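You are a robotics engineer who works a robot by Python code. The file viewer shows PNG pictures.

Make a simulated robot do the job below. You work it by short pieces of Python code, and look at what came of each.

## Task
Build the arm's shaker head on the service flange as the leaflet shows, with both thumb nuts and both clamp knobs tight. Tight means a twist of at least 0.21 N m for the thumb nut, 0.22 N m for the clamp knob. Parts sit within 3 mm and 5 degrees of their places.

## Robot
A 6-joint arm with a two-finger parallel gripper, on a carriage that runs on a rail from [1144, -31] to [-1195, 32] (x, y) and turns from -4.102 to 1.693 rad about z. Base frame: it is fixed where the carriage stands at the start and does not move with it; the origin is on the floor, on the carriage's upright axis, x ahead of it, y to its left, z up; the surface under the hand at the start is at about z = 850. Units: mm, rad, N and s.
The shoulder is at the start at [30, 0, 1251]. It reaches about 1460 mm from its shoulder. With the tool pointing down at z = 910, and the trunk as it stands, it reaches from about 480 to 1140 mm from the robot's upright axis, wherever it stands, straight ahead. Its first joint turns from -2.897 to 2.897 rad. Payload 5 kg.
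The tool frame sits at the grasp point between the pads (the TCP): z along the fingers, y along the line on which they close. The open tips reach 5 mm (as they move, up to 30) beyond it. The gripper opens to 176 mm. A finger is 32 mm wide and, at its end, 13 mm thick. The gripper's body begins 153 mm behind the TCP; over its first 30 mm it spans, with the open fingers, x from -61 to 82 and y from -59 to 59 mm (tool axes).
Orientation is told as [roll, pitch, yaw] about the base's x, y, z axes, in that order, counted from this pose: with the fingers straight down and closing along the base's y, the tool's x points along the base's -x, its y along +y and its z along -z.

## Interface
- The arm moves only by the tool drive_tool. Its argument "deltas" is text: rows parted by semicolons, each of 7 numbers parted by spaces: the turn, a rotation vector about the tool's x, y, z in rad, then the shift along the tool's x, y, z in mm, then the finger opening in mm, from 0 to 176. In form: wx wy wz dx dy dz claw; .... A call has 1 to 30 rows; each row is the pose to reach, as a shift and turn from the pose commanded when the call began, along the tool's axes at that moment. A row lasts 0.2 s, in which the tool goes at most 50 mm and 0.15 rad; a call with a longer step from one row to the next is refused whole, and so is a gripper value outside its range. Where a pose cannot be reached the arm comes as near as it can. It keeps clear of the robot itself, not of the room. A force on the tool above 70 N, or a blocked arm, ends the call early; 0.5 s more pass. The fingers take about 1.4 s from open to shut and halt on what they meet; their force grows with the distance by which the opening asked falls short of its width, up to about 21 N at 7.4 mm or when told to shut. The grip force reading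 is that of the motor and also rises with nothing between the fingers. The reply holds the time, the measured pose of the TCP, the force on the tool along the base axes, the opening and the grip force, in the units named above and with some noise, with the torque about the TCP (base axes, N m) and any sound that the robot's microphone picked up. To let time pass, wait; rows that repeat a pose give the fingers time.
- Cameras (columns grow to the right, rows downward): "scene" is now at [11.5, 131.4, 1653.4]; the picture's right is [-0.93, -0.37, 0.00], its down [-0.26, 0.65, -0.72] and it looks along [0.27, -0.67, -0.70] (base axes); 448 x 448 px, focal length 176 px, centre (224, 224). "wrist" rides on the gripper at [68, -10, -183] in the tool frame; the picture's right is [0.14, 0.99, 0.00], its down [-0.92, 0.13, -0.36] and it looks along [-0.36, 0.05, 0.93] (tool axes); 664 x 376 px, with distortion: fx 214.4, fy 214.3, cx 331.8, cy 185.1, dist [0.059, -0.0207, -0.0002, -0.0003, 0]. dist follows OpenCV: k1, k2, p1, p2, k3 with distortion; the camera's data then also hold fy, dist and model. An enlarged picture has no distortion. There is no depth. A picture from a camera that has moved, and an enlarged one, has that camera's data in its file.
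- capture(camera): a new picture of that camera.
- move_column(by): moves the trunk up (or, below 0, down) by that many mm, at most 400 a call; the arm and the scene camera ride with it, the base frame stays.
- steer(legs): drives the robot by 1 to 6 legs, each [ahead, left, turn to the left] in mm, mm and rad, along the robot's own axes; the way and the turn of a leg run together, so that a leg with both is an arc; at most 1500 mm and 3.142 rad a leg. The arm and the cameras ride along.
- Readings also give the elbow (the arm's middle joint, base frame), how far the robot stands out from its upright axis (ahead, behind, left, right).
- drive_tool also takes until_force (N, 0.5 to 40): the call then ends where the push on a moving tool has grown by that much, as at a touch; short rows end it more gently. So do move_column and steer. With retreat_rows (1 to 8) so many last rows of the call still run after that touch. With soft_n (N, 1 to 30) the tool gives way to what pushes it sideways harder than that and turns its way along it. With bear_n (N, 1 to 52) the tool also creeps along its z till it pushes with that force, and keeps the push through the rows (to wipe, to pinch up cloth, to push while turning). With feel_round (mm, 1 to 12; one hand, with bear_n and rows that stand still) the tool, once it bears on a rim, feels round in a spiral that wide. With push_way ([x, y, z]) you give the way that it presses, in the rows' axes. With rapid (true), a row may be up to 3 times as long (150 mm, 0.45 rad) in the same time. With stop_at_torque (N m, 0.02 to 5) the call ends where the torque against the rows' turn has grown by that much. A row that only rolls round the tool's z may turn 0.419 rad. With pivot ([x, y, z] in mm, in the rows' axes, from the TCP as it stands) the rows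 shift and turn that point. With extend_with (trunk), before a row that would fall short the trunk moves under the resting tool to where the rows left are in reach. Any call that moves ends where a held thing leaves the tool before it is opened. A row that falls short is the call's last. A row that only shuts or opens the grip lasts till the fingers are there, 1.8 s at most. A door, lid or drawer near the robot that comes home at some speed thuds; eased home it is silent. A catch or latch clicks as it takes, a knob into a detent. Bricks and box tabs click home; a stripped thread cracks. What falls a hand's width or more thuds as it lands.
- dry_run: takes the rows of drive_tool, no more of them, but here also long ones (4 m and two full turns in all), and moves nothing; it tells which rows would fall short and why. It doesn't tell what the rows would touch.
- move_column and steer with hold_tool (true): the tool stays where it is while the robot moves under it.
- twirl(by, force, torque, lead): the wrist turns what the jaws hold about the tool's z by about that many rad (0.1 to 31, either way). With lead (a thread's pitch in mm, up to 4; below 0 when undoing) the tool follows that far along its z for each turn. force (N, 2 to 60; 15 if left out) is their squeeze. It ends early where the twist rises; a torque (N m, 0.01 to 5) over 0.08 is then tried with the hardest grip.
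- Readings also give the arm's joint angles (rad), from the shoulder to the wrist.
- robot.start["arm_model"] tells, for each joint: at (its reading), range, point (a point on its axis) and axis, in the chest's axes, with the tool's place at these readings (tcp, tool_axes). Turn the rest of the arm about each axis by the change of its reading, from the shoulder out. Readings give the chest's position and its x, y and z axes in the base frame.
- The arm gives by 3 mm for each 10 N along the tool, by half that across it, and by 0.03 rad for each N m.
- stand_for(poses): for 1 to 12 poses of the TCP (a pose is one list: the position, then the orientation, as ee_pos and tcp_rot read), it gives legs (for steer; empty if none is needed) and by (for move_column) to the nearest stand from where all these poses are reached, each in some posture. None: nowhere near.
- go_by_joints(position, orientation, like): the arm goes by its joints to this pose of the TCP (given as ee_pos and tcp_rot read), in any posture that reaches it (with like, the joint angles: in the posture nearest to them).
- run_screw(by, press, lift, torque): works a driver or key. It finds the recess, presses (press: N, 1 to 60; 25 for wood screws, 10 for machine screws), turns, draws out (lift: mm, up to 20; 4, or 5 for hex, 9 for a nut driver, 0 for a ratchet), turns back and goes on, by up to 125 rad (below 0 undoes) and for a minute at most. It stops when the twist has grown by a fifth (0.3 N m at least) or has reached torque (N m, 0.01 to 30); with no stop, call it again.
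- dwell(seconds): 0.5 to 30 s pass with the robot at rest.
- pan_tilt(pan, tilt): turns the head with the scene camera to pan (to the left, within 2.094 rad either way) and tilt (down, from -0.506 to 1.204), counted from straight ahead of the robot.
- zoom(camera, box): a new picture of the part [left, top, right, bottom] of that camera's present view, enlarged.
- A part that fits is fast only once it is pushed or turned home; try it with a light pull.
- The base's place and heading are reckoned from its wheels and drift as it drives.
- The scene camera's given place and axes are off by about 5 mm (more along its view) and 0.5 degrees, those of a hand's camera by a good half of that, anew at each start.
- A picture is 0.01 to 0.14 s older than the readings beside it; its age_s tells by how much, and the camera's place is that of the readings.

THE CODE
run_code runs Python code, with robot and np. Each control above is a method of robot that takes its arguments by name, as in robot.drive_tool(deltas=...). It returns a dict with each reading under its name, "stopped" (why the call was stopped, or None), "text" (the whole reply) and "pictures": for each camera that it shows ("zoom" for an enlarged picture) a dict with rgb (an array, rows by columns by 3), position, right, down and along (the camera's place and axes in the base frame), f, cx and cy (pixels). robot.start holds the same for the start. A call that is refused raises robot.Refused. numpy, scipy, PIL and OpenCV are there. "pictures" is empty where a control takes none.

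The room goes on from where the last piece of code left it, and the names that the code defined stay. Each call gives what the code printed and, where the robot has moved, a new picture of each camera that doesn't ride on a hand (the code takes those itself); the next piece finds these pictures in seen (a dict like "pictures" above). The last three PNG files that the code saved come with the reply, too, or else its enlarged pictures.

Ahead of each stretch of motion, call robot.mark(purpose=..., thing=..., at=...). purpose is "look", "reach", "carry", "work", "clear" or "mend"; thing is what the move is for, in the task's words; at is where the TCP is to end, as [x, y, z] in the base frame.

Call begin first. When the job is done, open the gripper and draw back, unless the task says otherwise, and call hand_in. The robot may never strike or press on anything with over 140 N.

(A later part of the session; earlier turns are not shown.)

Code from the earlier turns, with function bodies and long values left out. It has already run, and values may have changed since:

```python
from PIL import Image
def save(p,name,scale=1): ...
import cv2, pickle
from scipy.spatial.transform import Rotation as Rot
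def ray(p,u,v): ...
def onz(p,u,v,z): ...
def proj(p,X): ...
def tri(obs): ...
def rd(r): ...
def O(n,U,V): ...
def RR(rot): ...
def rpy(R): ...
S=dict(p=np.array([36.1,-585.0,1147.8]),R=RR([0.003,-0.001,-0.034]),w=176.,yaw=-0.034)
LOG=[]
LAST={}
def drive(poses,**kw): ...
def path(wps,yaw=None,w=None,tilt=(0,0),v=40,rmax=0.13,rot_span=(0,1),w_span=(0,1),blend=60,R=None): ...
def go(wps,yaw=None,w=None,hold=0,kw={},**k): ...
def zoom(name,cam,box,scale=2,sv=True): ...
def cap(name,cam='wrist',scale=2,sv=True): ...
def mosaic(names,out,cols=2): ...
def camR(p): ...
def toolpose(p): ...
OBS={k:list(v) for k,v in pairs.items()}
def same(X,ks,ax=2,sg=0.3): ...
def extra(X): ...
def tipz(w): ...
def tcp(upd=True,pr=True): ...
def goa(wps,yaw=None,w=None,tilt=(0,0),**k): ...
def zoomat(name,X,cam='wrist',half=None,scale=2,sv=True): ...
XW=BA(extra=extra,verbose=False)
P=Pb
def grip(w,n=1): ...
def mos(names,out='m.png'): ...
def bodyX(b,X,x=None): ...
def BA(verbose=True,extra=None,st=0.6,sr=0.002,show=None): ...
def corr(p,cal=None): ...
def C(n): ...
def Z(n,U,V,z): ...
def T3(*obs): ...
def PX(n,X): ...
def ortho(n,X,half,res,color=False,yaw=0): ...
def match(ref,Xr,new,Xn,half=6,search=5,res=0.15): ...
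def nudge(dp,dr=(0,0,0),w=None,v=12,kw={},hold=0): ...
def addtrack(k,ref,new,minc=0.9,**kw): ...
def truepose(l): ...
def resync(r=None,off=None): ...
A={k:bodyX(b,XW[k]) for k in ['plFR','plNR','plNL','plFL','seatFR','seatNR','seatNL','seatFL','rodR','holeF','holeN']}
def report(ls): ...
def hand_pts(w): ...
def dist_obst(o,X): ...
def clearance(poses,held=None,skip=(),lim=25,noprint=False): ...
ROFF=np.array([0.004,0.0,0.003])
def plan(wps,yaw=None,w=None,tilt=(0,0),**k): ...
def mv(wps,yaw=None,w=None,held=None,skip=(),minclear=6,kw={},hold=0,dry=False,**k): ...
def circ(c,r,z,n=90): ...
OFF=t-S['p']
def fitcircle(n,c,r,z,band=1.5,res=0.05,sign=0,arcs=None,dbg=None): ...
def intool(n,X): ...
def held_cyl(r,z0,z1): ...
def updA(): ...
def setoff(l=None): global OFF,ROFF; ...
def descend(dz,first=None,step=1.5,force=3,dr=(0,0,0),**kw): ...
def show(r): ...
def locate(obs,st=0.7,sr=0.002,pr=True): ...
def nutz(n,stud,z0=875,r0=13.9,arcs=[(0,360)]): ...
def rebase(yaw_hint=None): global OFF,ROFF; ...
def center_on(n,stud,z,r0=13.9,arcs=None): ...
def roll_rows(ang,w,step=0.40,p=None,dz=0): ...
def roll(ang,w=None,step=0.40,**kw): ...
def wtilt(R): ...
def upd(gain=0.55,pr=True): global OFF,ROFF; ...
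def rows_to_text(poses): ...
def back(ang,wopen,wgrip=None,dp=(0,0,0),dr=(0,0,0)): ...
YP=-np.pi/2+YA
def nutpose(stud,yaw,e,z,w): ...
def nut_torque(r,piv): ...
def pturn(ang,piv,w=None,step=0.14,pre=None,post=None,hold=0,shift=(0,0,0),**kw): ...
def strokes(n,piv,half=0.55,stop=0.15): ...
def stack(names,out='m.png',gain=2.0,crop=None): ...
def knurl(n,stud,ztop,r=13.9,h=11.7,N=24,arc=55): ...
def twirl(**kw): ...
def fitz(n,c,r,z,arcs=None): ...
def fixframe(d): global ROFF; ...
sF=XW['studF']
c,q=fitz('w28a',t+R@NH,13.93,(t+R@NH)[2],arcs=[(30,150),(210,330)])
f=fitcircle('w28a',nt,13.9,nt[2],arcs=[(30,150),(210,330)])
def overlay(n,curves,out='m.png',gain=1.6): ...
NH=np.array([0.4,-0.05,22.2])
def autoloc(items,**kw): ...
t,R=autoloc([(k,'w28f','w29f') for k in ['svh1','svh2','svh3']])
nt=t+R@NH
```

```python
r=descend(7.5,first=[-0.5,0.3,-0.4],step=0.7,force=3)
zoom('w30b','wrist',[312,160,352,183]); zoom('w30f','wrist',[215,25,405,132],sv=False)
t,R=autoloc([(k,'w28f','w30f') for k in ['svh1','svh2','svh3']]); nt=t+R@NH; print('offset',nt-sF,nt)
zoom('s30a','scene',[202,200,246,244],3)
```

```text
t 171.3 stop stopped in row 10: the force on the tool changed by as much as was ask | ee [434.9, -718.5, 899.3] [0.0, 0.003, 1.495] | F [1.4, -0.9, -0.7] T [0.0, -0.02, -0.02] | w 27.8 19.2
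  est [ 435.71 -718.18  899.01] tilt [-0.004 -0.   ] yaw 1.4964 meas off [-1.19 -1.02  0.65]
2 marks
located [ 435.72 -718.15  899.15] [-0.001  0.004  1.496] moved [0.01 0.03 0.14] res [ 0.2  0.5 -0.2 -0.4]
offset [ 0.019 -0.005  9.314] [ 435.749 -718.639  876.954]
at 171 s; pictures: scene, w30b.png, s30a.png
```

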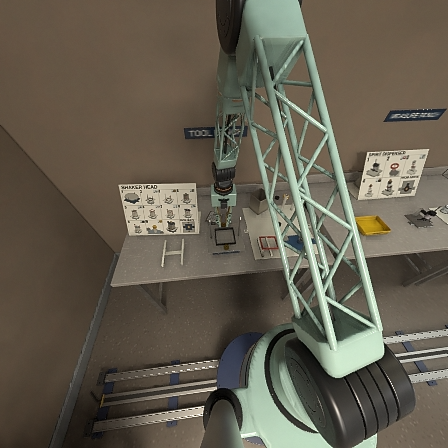

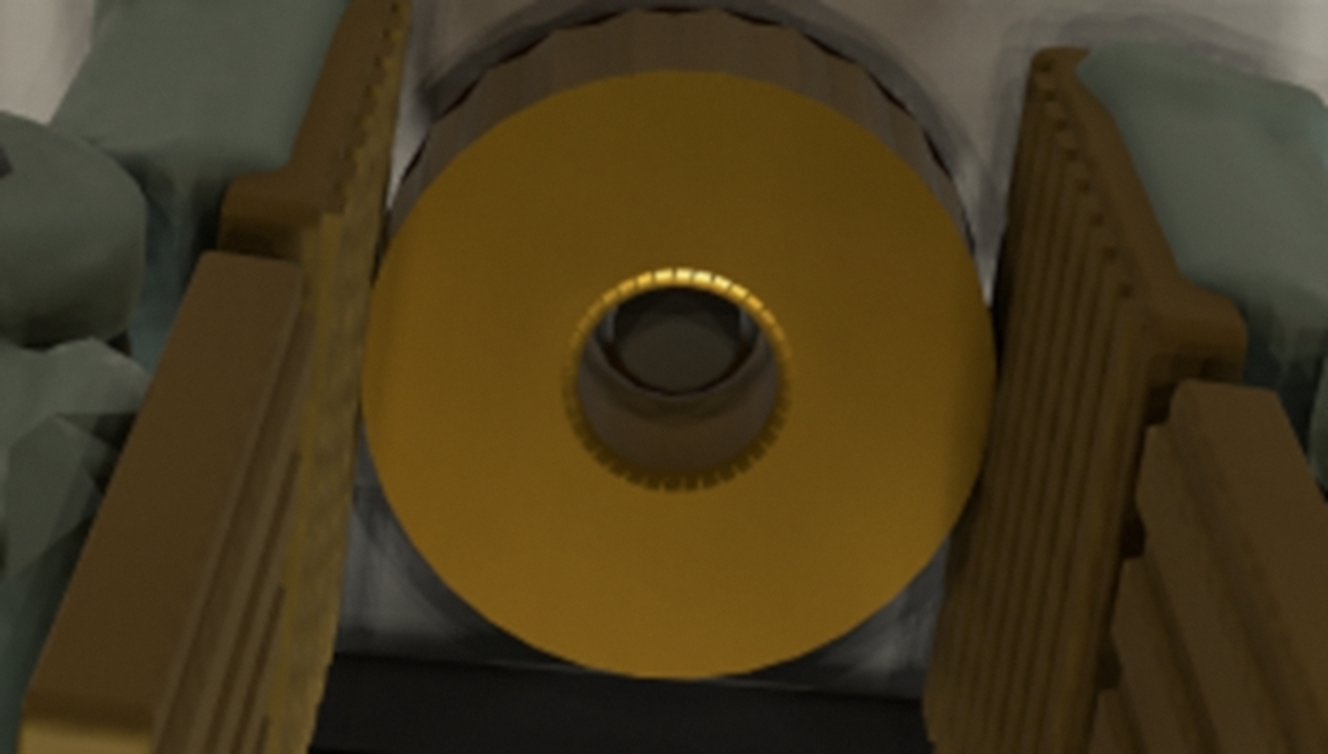

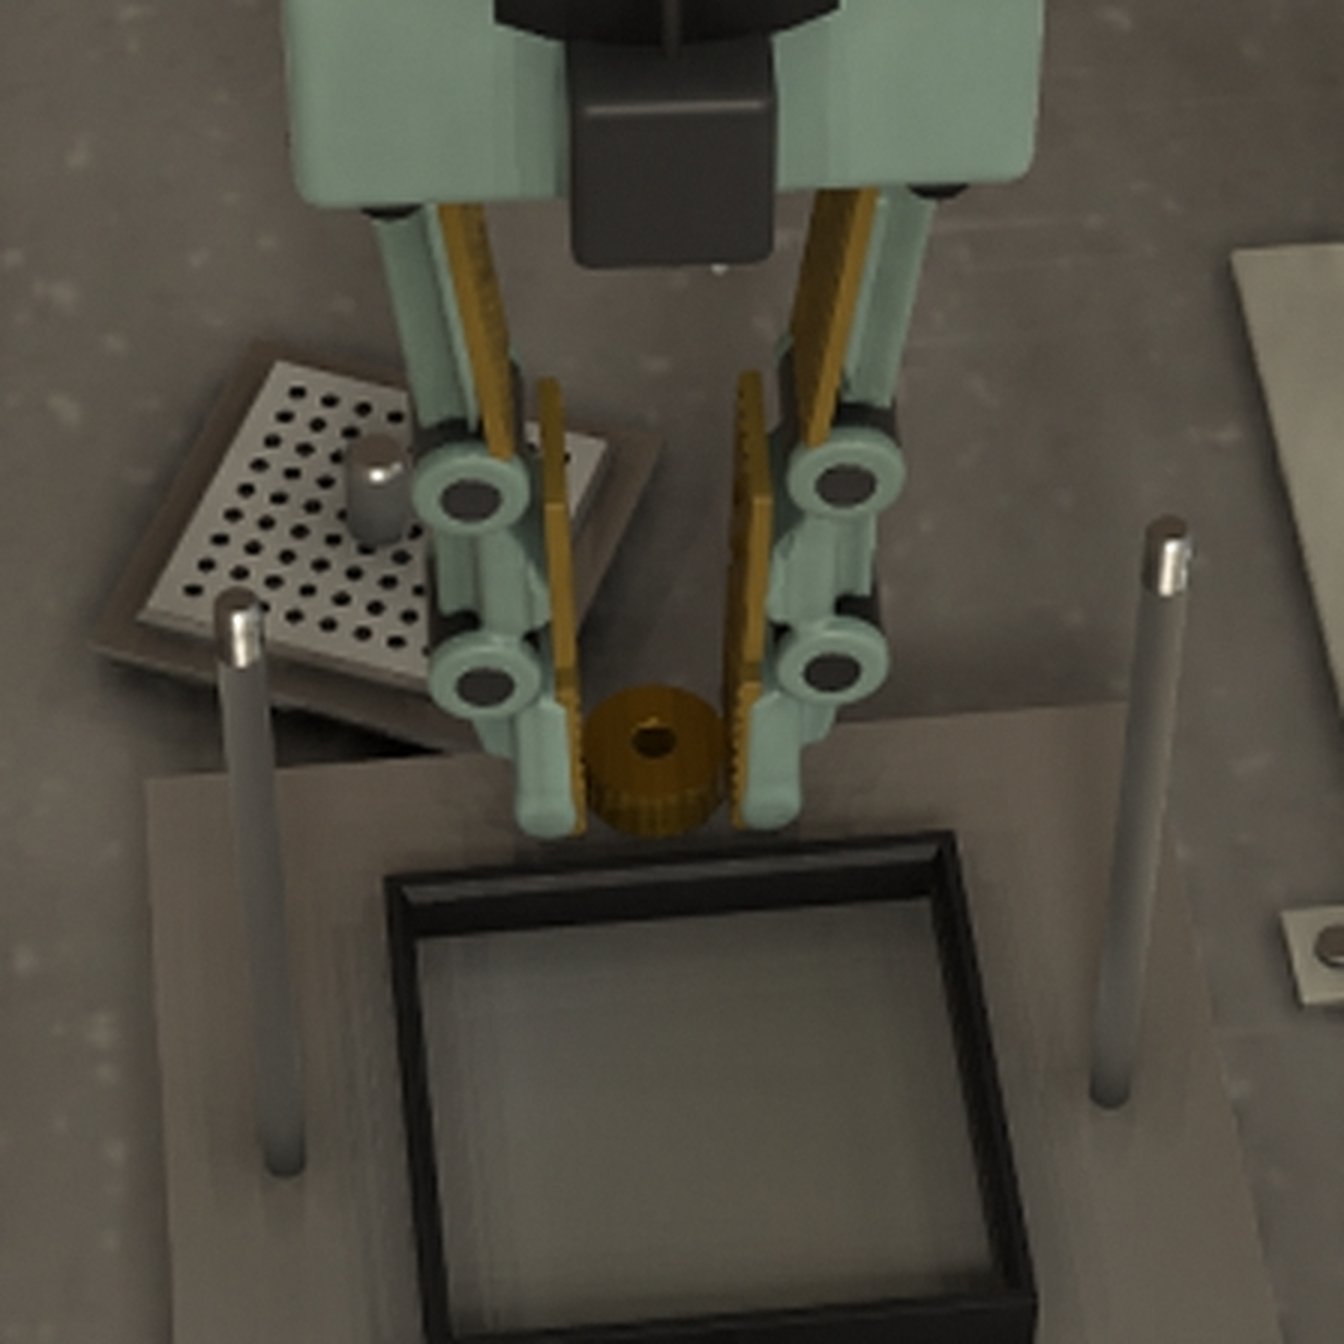

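```python
robot.mark(purpose='work',thing='second thumb nut',at=[435.7,-718.6,901])
cnt=[30]
def loc_sieve():
    cnt[0]+=1; n='wv%d'%cnt[0]; zoom(n,'wrist',[195,0,405,119],sv=False)
    return autoloc([(k,'w28f',n) for k in ['svh1','svh2','svh3']])
d=np.r_[sF[:2],902.1]-t; Rn=Rot.from_rotvec([0.003,0,0]).as_matrix()@S['R']; p=S['p']+d
r=drive([(S['p'],S['R'],34),(S['p']+d*0.6,Rn,34),(p,Rn,34),(p,Rn,22.5)]); upd(0.4); t,R=loc_sieve()
ztop=876.95
for k,znext in enumerate([901.9,901.6]):
    if t[2]<901.0: print('too low',t); break
    r=roll(5.72,stop_at_torque=0.12); upd(0.3)
    if r['stopped']: break
    ztop-=1.14
    dz=znext-t[2]; dxy=np.clip(sF[:2]-t[:2],-0.5,0.5)*0.6
    r=back(5.72,34,22.5,dp=np.r_[dxy,dz]); upd(0.4); t,R=loc_sieve()
zoom('w31a','wrist',[268,122,398,196]); zoom('s31a','scene',[202,200,246,244],3); print(ztop,nutz('w31a',sF,ztop,arcs=[(30,150),(210,330)]))
```

```text
t 173.2 stop None | ee [435.9, -717.5, 902.9] [0.003, -0.001, 1.494] | F [-5.1, 0.3, 0.6] T [-0.03, 0.05, 0.03] | w 27.8 12.0
  est [ 435.8  -718.24  902.2 ] tilt [0.001 0.002] yaw 1.4952 meas off [-1.    0.27  1.04]
3 marks
located [ 435.8  -718.1   902.37] [ 0.002 -0.001  1.495] moved [-0.    0.14  0.17] res [ 0.5 -0.1 -0.3  0.3 -0.2 -0.1]
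t 177.4 stop None | ee [435.6, -718.1, 903.6] [0.001, 0.008, 2.056] | F [-1.2, -3.2, 0.2] T [-0.1, 0.03, 0.01] | w 27.3 10.3
   rolled 5.72 yaw -4.223 j [-0.197, 0.803, 0.0, 2.021, 0.003, 0.309, 2.822]
  est [ 436.03 -718.18  902.3 ] tilt [-0.005 -0.001] yaw -4.2257 meas off [-0.31 -0.46  0.81]
t 183.0 stop None | ee [435.9, -718.3, 902.6] [0.004, -0.004, 1.497] | F [-2.0, 2.3, 1.5] T [0.09, 0.0, -0.03] | w 27.3 12.1
  est [ 436.06 -718.58  901.6 ] tilt [0.002 0.002] yaw 1.4977 meas off [-0.69 -0.5   0.42]
3 marks
located [ 436.04 -718.46  901.89] [ 0.002 -0.002  1.498] moved [-0.02  0.12  0.29] res [ 0.5 -0.3  0.   0.4 -0.6  0.2]
t 187.2 stop None | ee [435.9, -718.3, 903.0] [-0.001, 0.006, 2.053] | F [-4.2, 0.0, -0.2] T [-0.06, 0.11, 0.02] | w 27.3 11.8
   rolled 5.729 yaw -4.223 j [-0.197, 0.803, 0.0, 2.025, 0.005, 0.307, 2.824]
  est [ 436.08 -718.55  902.02] tilt [-0.004 -0.002] yaw -4.2273 meas off [-0.67 -0.54  1.48]
t 193.4 stop None | ee [435.9, -718.0, 902.6] [0.002, -0.003, 1.496] | F [-0.5, 0.0, 1.1] T [0.0, 0.03, 0.05] | w 27.3 11.9
  est [ 435.9  -718.45  901.99] tilt [0.001 0.001] yaw 1.4947 meas off [-0.76  0.18  1.83]
3 marks
located [ 436.22 -718.1   902.15] [ 0.001 -0.001  1.497] moved [0.32 0.35 0.17] res [-0.5 -1.5  0.4  0.2 -0.2  1.7]
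874.6700000000001 (np.float64(875.43), (array([ 436.286, -718.589,  875.423]), 13.94, 0.045, 78))
at 193 s; pictures: scene, w31a.png, s31a.png
```

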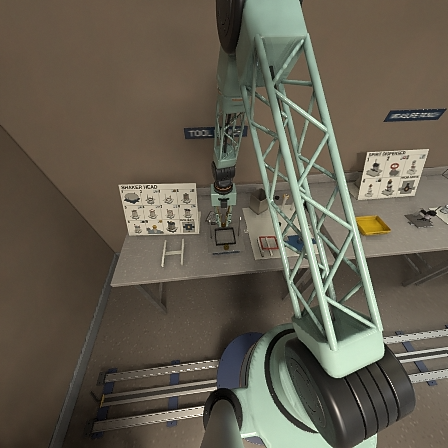

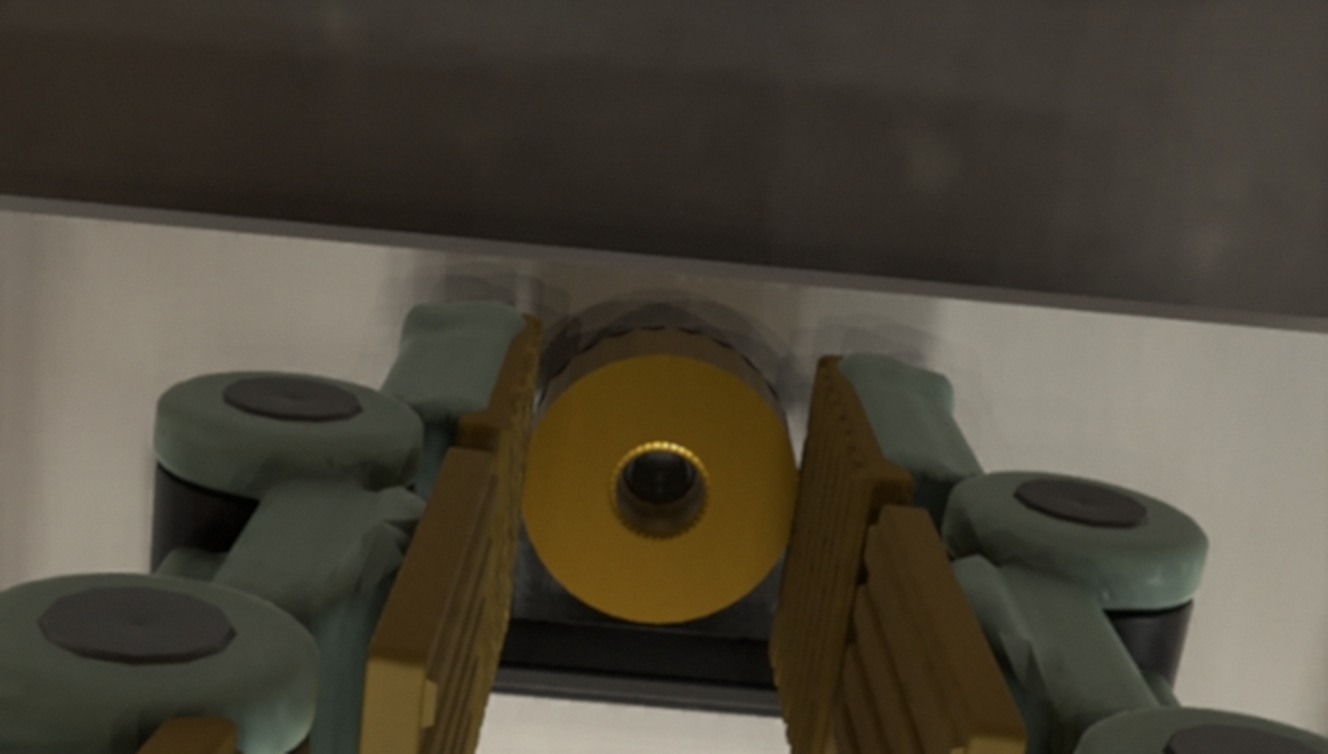

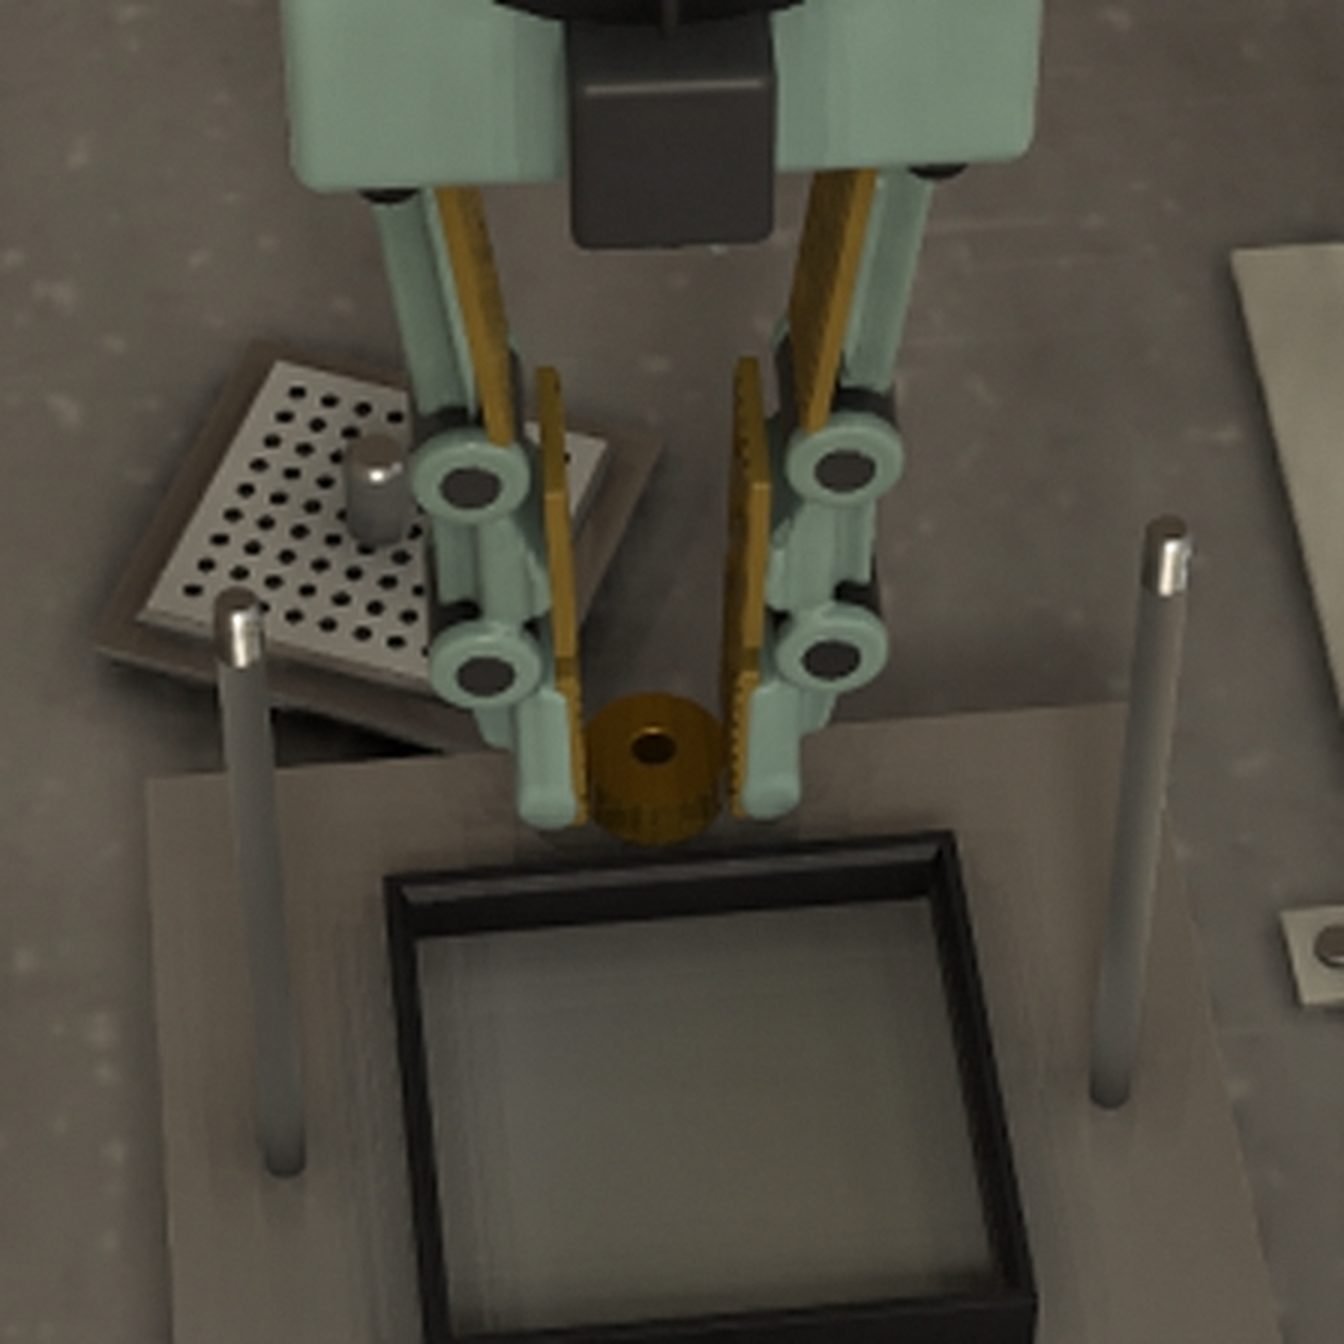

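```python
def roll2(ang,dz,w=None,step=0.40,**kw):
    w=S['w'] if w is None else w; R_=S['R'].copy(); y0=S['yaw']; j0=LAST['joint angles']; p=S['p']+[0,0,dz]
    n=int(np.ceil(abs(ang-0.12)/step)); rows=[(p,R_@Rot.from_rotvec([0,0,a]).as_matrix(),w) for a in np.linspace(0.12,ang,n+1)]
    r=drive(rows,**kw); j1=r['joint angles']
    done=(j1[6]+j1[4]*np.cos(j1[5])+j1[0])-(j0[6]+j0[4]*np.cos(j0[5])+j0[0])
    if r['stopped']: rebase()
    else: S['yaw']=y0-ang
    print('   rolled',round(done,3),'yaw',round(S['yaw'],3)); return r
r=roll2(5.72,-0.8,stop_at_torque=0.12); upd(0.3)
if not r['stopped']:
    ztop-=1.14
    r=back(5.72,34,22.5); upd(0.4); t,R=loc_sieve()
    if 900.5<t[2]<901.9:
        r=roll2(5.72,min(0,901.0-t[2]),stop_at_torque=0.12); upd(0.3); ztop-=1.14
zoom('w32a','wrist',[268,122,398,196]); zoom('s32a','scene',[202,200,246,244],3); print(ztop)
```

```text
t 197.7 stop None | ee [435.2, -718.6, 901.9] [0.0, 0.002, 2.056] | F [-5.3, -0.2, 0.0] T [-0.03, 0.12, 0.01] | w 27.3 12.0
   rolled 5.723 yaw -4.223
  est [ 436.19 -718.42  901.35] tilt [-0.001 -0.   ] yaw -4.2247 meas off [-0.56 -0.85  1.58]
t 204.3 stop None | ee [435.2, -718.1, 902.4] [0.0, -0.002, 1.494] | F [0.4, -0.5, 0.3] T [-0.04, -0.02, -0.01] | w 27.3 12.3
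  est [ 436.04 -718.38  901.43] tilt [0.001 0.001] yaw 1.4952 meas off [-0.85  0.02  1.8 ]
3 marks
located [ 435.9  -718.09  901.56] [ 0.001 -0.001  1.495] moved [-0.14  0.29  0.13] res [ 0.5 -0.1 -0.1  0.2 -0.3  0.1]
t 206.6 stop stopped in row 8: the held thing left the tool; the commanded pose is  | ee [435.5, -720.3, 903.1] [0.001, 0.002, -0.776] | F [-0.6, 0.7, 0.2] T [-0.03, -0.03, 0.01] | w 26.1 0.0
rebased [ 436.42 -720.42  902.91] [-0.     0.002 -0.777] -0.777
   rolled 2.269 yaw -0.777
  est [ 436.42 -720.42  902.91] tilt [0.002 0.002] yaw -0.7767 meas off [0. 0. 0.]
872.3900000000001
at 207 s; pictures: scene, w32a.png, s32a.png
```

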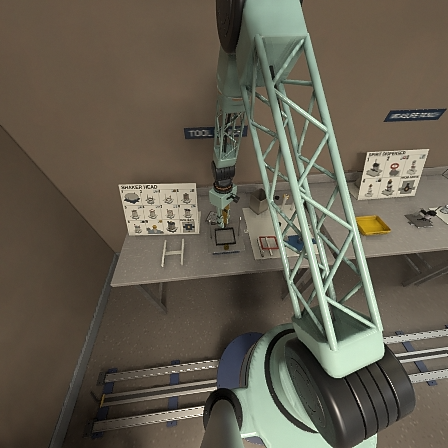

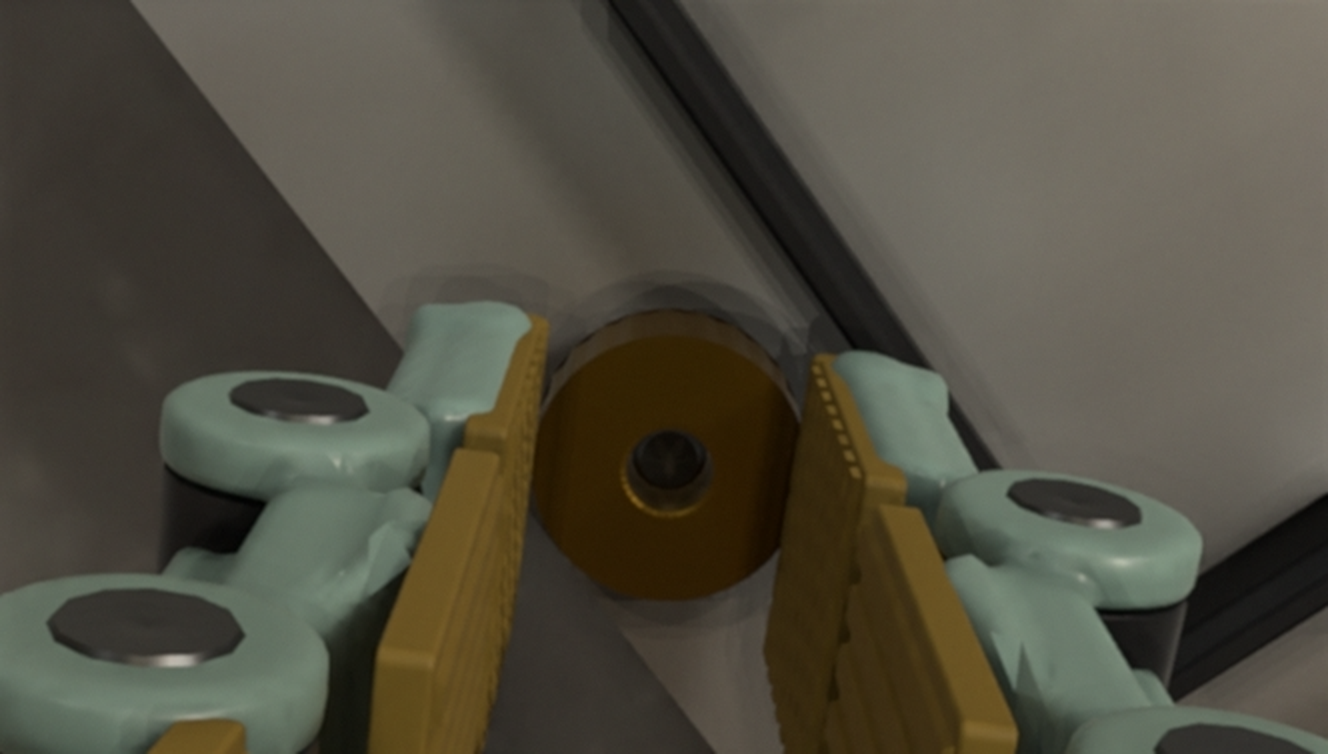

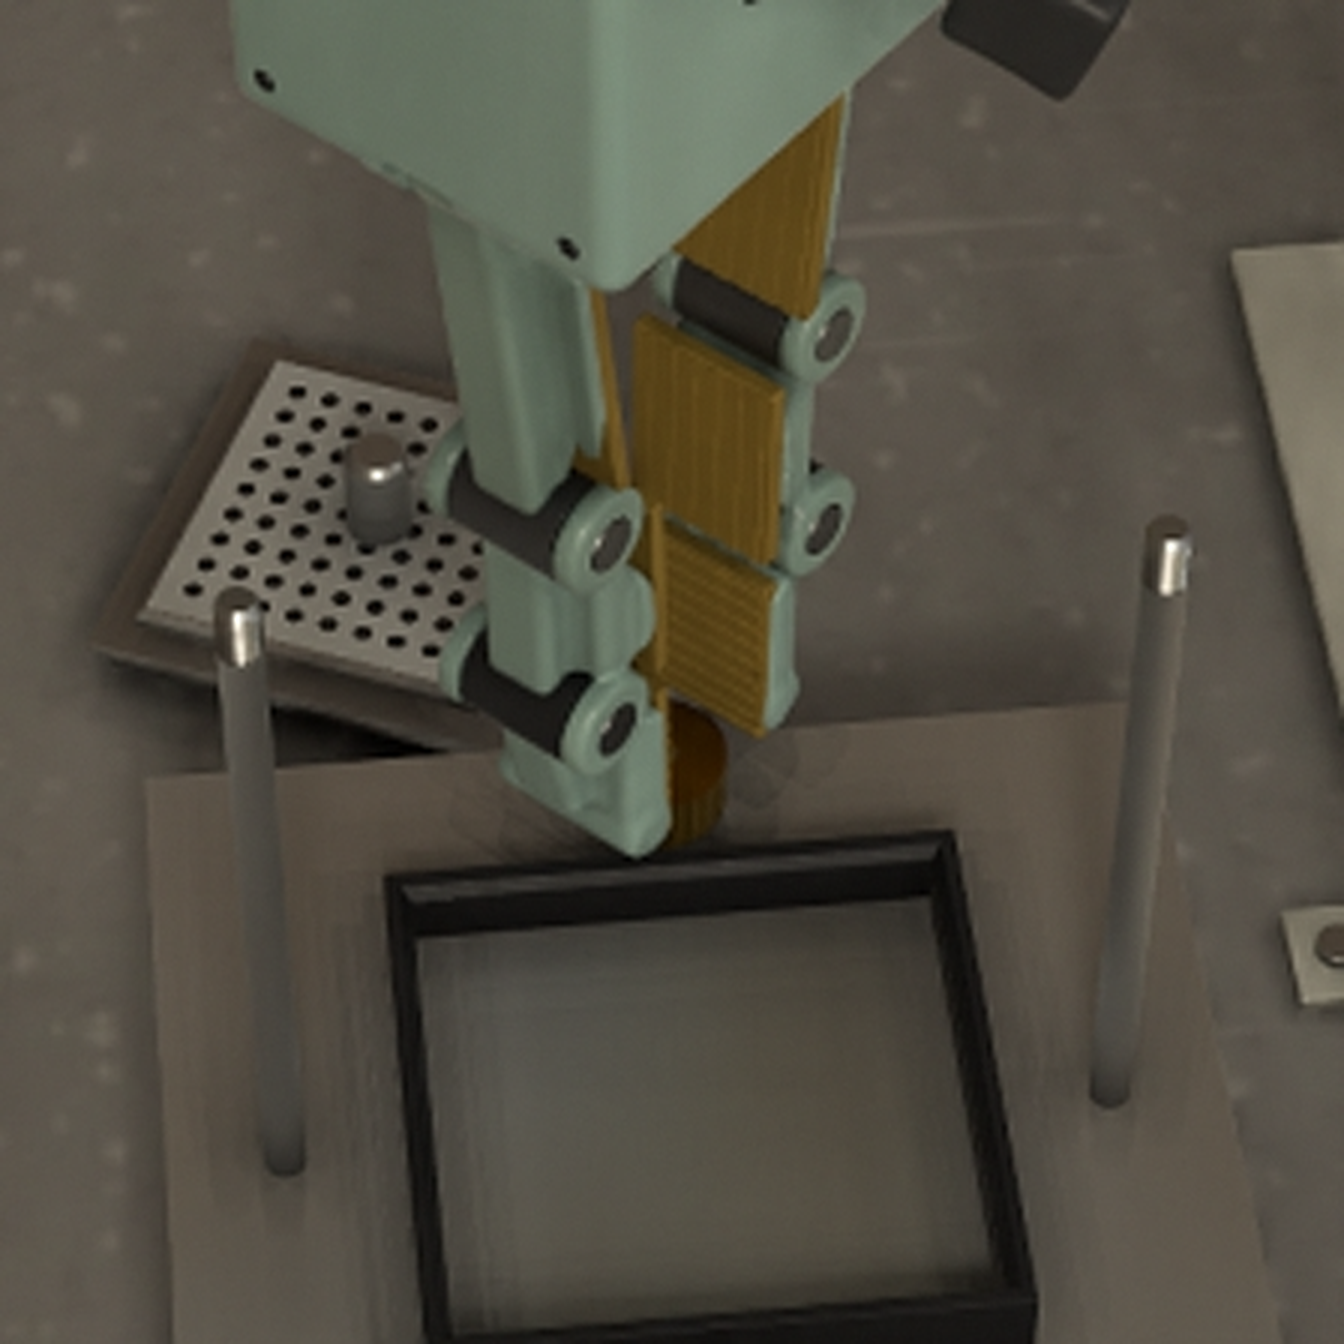

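```python
t,R=center_on('w32a',sF,873.15,arcs=[(40,140),(225,315)])
y0=S['yaw']; y1=YP+0.6
rows=[(S['p']+[0,0,0.5],S['R'],34)]
rows+=[nutpose(sF,y0+(y1-y0)*0.5,-6,903,34),nutpose(sF,y1,-11.5,902.5,34),nutpose(sF,y1,-11.5,898.5,34),nutpose(sF,y1,-11.5,893.5,34)]
r=drive(rows); S['yaw']=y1; upd(0.6)
zoom('w33a','wrist',[258,112,408,197])
f=fitcircle('w33a',sF,13.9,873.15,band=2); piv=intool('w33a',f[0]); print(f,piv)
```

```text
hand [ 436.6  -720.52  902.91] (13.89, 0.049, 62)
t 208.5 stop None | ee [441.9, -727.1, 894.1] [0.0, 0.003, -0.998] | F [0.9, 0.3, 0.0] T [-0.01, -0.01, 0.01] | w 34.1 0.1
  est [ 442.24 -727.58  893.51] tilt [0.002 0.002] yaw -0.998 meas off [0.62 1.09 0.02]
(array([ 436.62 , -718.388,  873.15 ]), 13.92, 0.067, 115) [10.72   0.262 20.39 ]
at 209 s; pictures: scene, w33a.png
```

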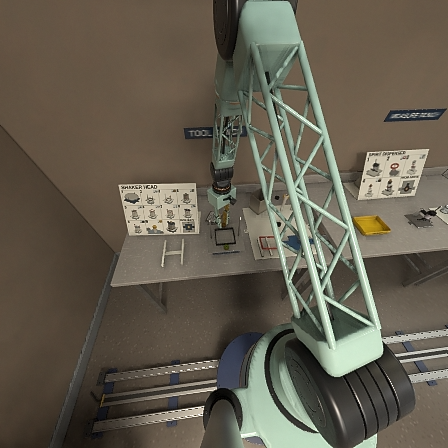

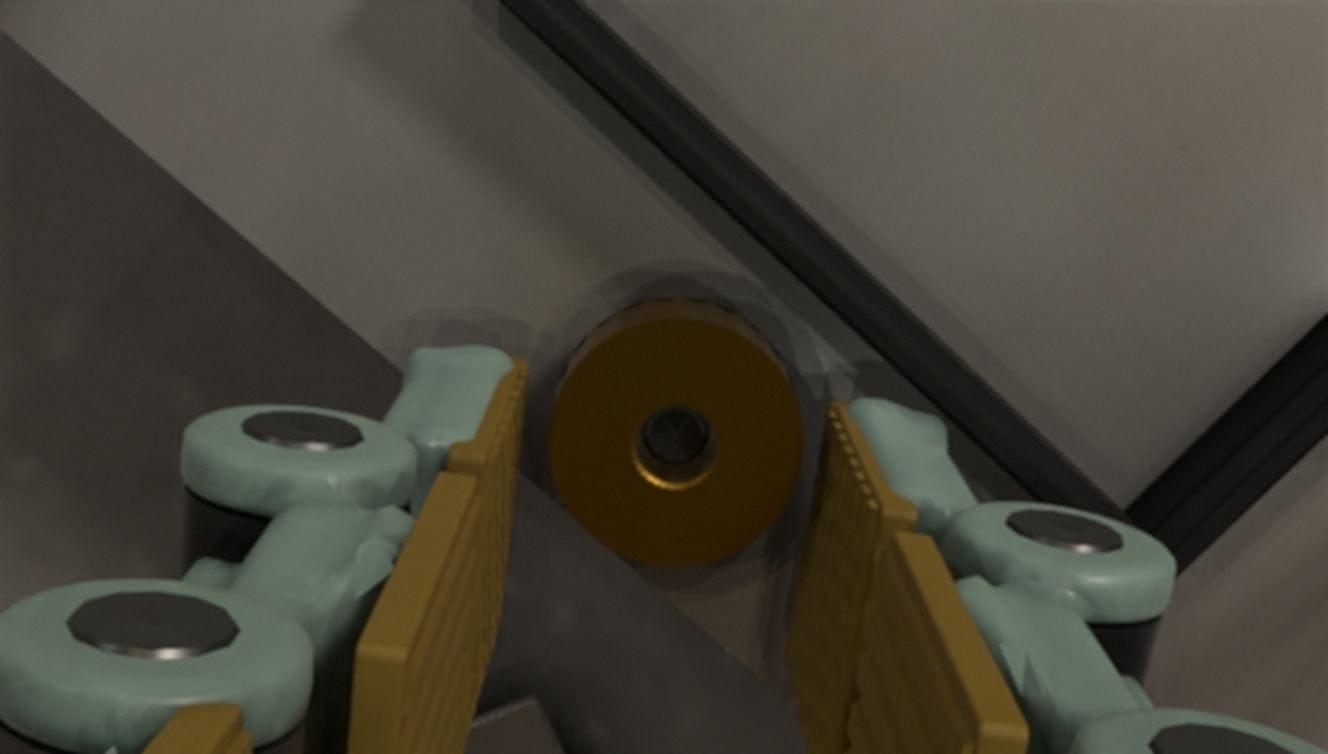

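```python
r=drive([(S['p']+S['R']@[-0.7,0.2,0],S['R'],18)]); piv=(11.4,0.0)
r=pturn(1.2,piv,stop_at_torque=0.15)
def show(r):
    st=r.get('stopped'); st=st[:60] if st else st
    ex=[l for l in r['text'].split('\n') if not l.startswith(('clock','ee_pos','tcp_rot','contact_force','torque','gripper_width','grasp_force','joint angles','elbow','trunk travel','robot x','stands out','chest','head pan','joints allow','stopped in row'))]
    print('t',r.get('clock'),st or '','ee',r.get('ee_pos'),'F',r.get('contact_force'),'T',r.get('torque'),'w',r.get('gripper_width'),r.get('grasp_force'),' / '.join(ex))
if not r['stopped']: r=strokes(7,piv,half=0.6)
upd(0.6)
zoom('w34a','wrist',[258,112,408,197]); zoom('s34a','scene',[202,200,246,244],3)
```

```text
t 209.1 stop None | ee [442.0, -727.3, 894.1] [0.0, 0.006, -1.001] | F [-2.8, 3.0, 0.8] T [0.07, 0.04, 0.0] | w 27.9 19.5
t 211.7 stop None | ee [426.3, -728.2, 893.3] [0.001, 0.0, -2.202] | F [-3.6, -1.8, -0.4] T [-0.02, -0.03, 0.06] | w 27.2 17.7
   turned 1.205 yaw-YP -0.6 twist on nut axis 0.039
t 215.7  ee [440.8, -728.2, 893.8] F [-0.3, 0.5, 0.2] T [-0.01, 0.01, -0.03] w 28.0 19.5 
   turned -1.201 yaw-YP 0.6 twist on nut axis -0.03
t 217.8  ee [429.6, -726.0, 894.8] F [-1.5, 0.1, 0.3] T [0.01, -0.01, -0.02] w 27.9 19.7 
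   turned 1.197 yaw-YP -0.6 twist on nut axis -0.035
t 221.2  ee [441.5, -727.7, 894.3] F [0.4, 0.8, 0.1] T [0.03, -0.02, -0.02] w 28.0 19.6 
   turned -1.199 yaw-YP 0.6 twist on nut axis -0.011
t 223.5  ee [427.7, -728.0, 893.9] F [-1.4, -0.6, 0.4] T [0.03, -0.06, 0.05] w 28.0 18.7 
   turned 1.203 yaw-YP -0.6 twist on nut axis 0.041
t 226.6  ee [442.0, -729.6, 893.6] F [-0.1, -0.3, 0.2] T [0.0, -0.02, 0.02] w 27.5 17.8 
   turned -1.208 yaw-YP 0.6 twist on nut axis 0.017
t 228.8  ee [427.6, -728.1, 894.8] F [-1.7, 0.3, -0.8] T [-0.1, 0.1, -0.02] w 27.0 17.2 
   turned 1.209 yaw-YP -0.6 twist on nut axis -0.038
t 232.4  ee [440.4, -726.9, 894.4] F [1.6, 1.5, 0.1] T [0.0, -0.01, -0.03] w 27.3 19.3 
   turned -1.202 yaw-YP 0.6 twist on nut axis -0.005
t 234.6  ee [427.4, -727.6, 893.3] F [-3.5, 0.8, 0.4] T [-0.11, 0.12, 0.03] w 27.3 18.0 
   turned 1.203 yaw-YP -0.6 twist on nut axis -0.008
t 238.0  ee [441.0, -726.5, 894.4] F [0.8, 2.8, -0.8] T [0.04, 0.01, -0.05] w 28.0 19.2 
   turned -1.205 yaw-YP 0.6 twist on nut axis -0.025
t 239.6 stopped in row 6: the torque grew by the amount asked; the c ee [434.5, -730.0, 893.4] F [5.1, -0.7, 0.1] T [0.02, -0.06, -0.13] w 27.4 18.6 
   turned 0.599 yaw-YP 0.001 twist on nut axis -0.072
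stopped in row 6: the torque grew by the amount asked; the commanded pose is now the measured one
  est [ 435.22 -729.68  892.98] tilt [-0.001 -0.005] yaw -1.5968 meas off [-0.01  1.09 -0.88]
at 240 s; pictures: scene, w34a.png, s34a.png
```

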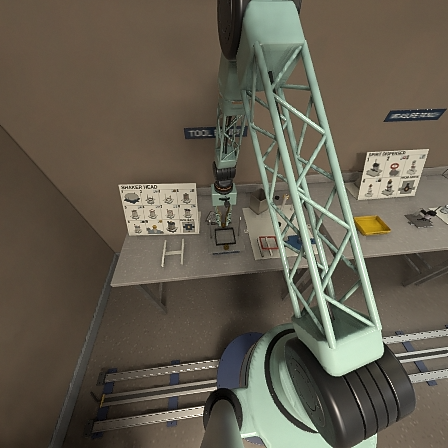

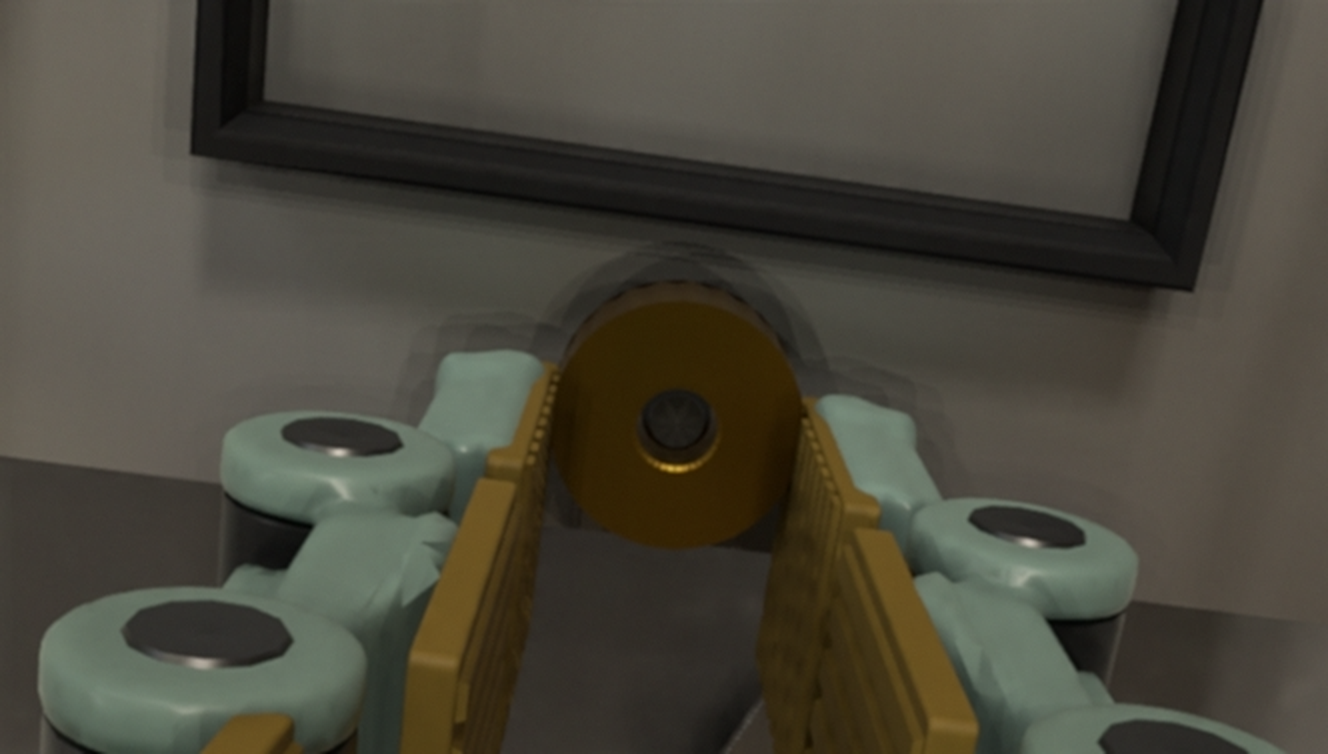

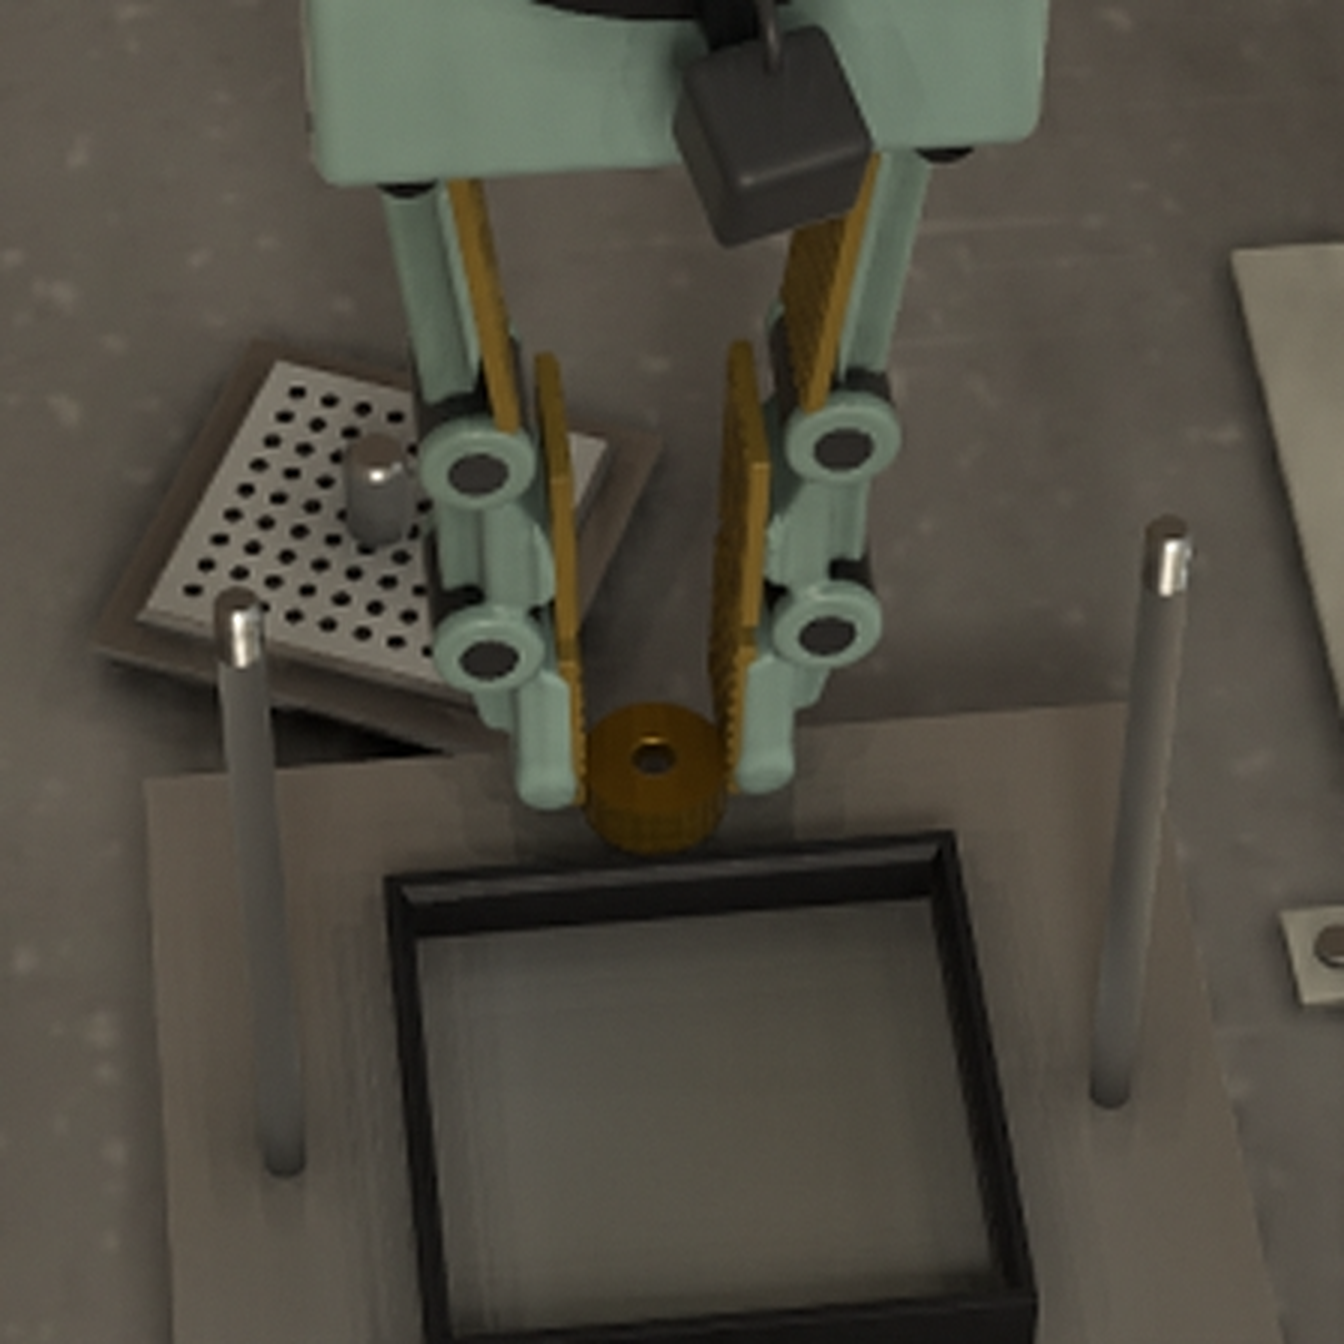

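```python
t,R=center_on('w34a',sF,871.8,arcs=[(40,140),(200,340)])
print('seat corners now',Z('w34a',191,154,869.2),A['seatFR'],Z('w34a',1195,291,869.2),A['seatFL'])
y0=S['yaw']; y1=YP+0.22
rows=[(S['p'],S['R'],35)]+[nutpose(sF,y0+(y1-y0)*q,-11.5+8.7*q,893-q,35) for q in (0.5,1)]; rows.append((rows[-1][0],rows[-1][1],0))
r=drive(rows); S['yaw']=y1; upd(0.5)
zoom('k7','wrist',[268,122,398,196],sv=False); f=fitcircle('k7',sF,13.9,871.8,band=2,arcs=[(30,150),(210,330)]); piv=intool('k7',f[0]); print(piv,knurl('k7',sF,871.8))
r=pturn(0.5,piv,step=0.05,stop_at_torque=0.30); print(r['stopped']); upd(0.5)
zoom('k8','wrist',[268,122,398,196]); print(knurl('k8',sF,871.8))
```

```text
hand [ 435.21 -731.06  892.98] (13.89, 0.06, 80)
seat corners now [ 381.903 -695.417  869.2  ] [ 381.855 -694.835  869.139] [ 489.646 -698.178  869.2  ] [ 489.624 -697.358  869.431]
t 242.1  ee [436.2, -719.2, 891.6] F [-2.1, -0.8, 0.3] T [-0.05, 0.0, -0.01] w 28.1 20.7 
  est [ 436.48 -720.37  891.79] tilt [-0.002  0.   ] yaw -1.3738 meas off [ 0.58  1.55 -0.94]
[ 1.785 -0.078 19.988] (0.094, 7.6, np.float64(11.2))
t 245.5  ee [433.7, -720.0, 893.5] F [-5.6, -0.6, 0.2] T [-0.11, 0.16, 0.11] w 28.1 20.1 
   turned 0.497 yaw-YP -0.28 twist on nut axis 0.101
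None
  est [ 435.25 -720.41  892.27] tilt [ 0.003 -0.006] yaw -1.8696 meas off [-0.32  0.42  0.21]
(0.072, 7.3, np.float64(11.2))
at 246 s; pictures: scene, k8.png
```

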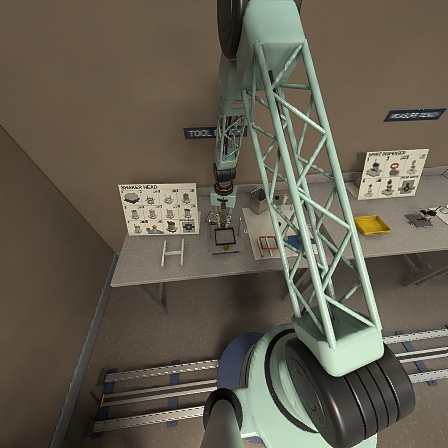

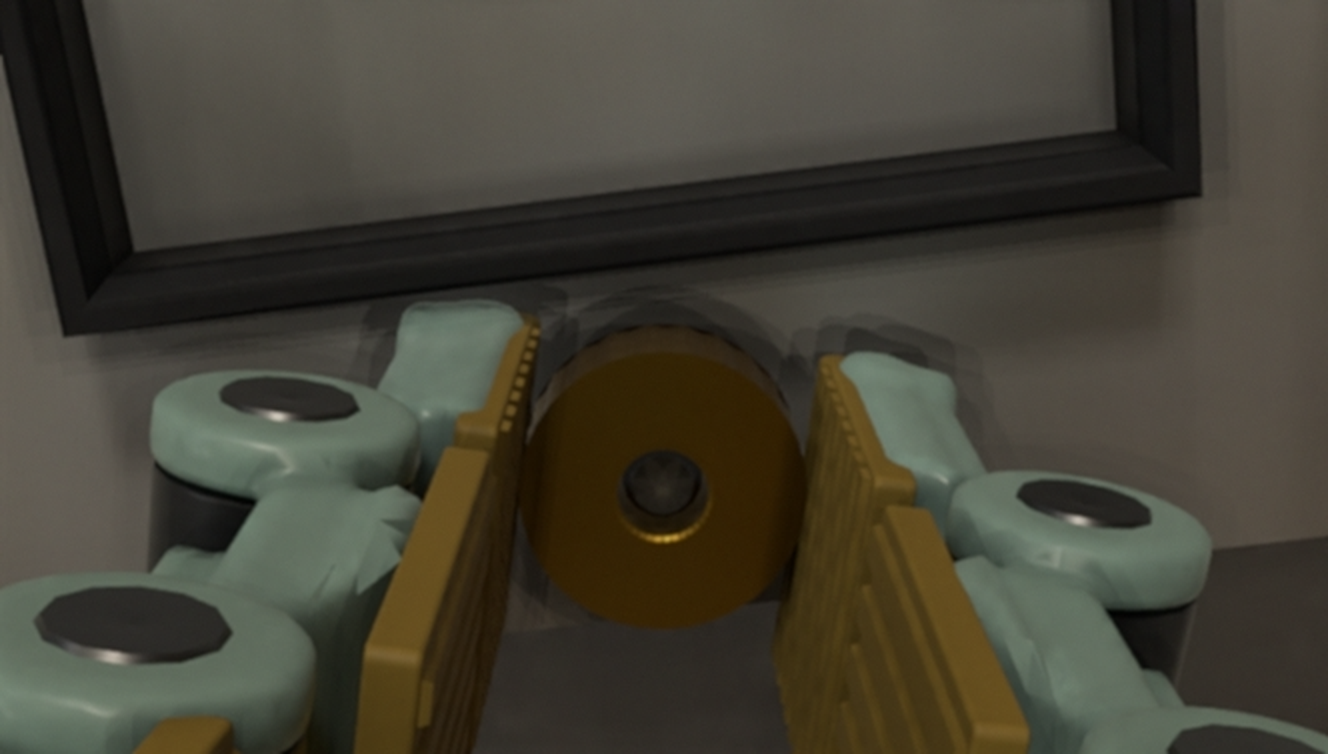

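```python
t,R=center_on('k8',sF,871.8,arcs=[(30,150),(210,330)])
y0=S['yaw']; y1=YP+0.19
rows=[(S['p'],S['R'],34)]+[nutpose(sF,y0+(y1-y0)*q,-2.6,892,34) for q in (0.25,0.5,0.75,1)]
r=drive(rows); S['yaw']=y1; upd(0.5)
zoom('k9','wrist',[268,122,398,196],sv=False); f=fitcircle('k9',sF,13.9,871.8,band=2); print(intool('k9',f[0]),knurl('k9',sF,871.8))
r=twirl(by=0.38,force=60,torque=0.35,lead=0.05)
zoom('k10','wrist',[268,122,398,196]); print(knurl('k10',sF,871.8))
```

```text
hand [ 434.94 -720.9   892.27] (13.93, 0.059, 76)
t 247.8  ee [436.4, -721.5, 891.4] F [-0.1, 1.0, -0.3] T [0.01, -0.01, 0.02] w 34.5 0.0 
  est [ 436.45 -721.11  891.7 ] tilt [-0.002  0.001] yaw -1.3999 meas off [ 0.31  0.18 -0.85]
[ 2.989 -0.647 19.899] (0.075, 7.4, np.float64(11.2))
t 252.8  ee [434.3, -721.2, 893.3] F [0.2, 0.6, 0.0] T [-0.01, 0.01, 0.01] w 42.0 0.0 mean force: [-0.12, 0.4, -0.06] / fingers rolled: 0.384 / strokes: 1
    None
rebased [ 435.06 -720.66  892.23] [-0.004 -0.005 -1.787] -1.787
(0.05, 7.5, np.float64(11.45))
at 253 s; pictures: scene, k10.png
```

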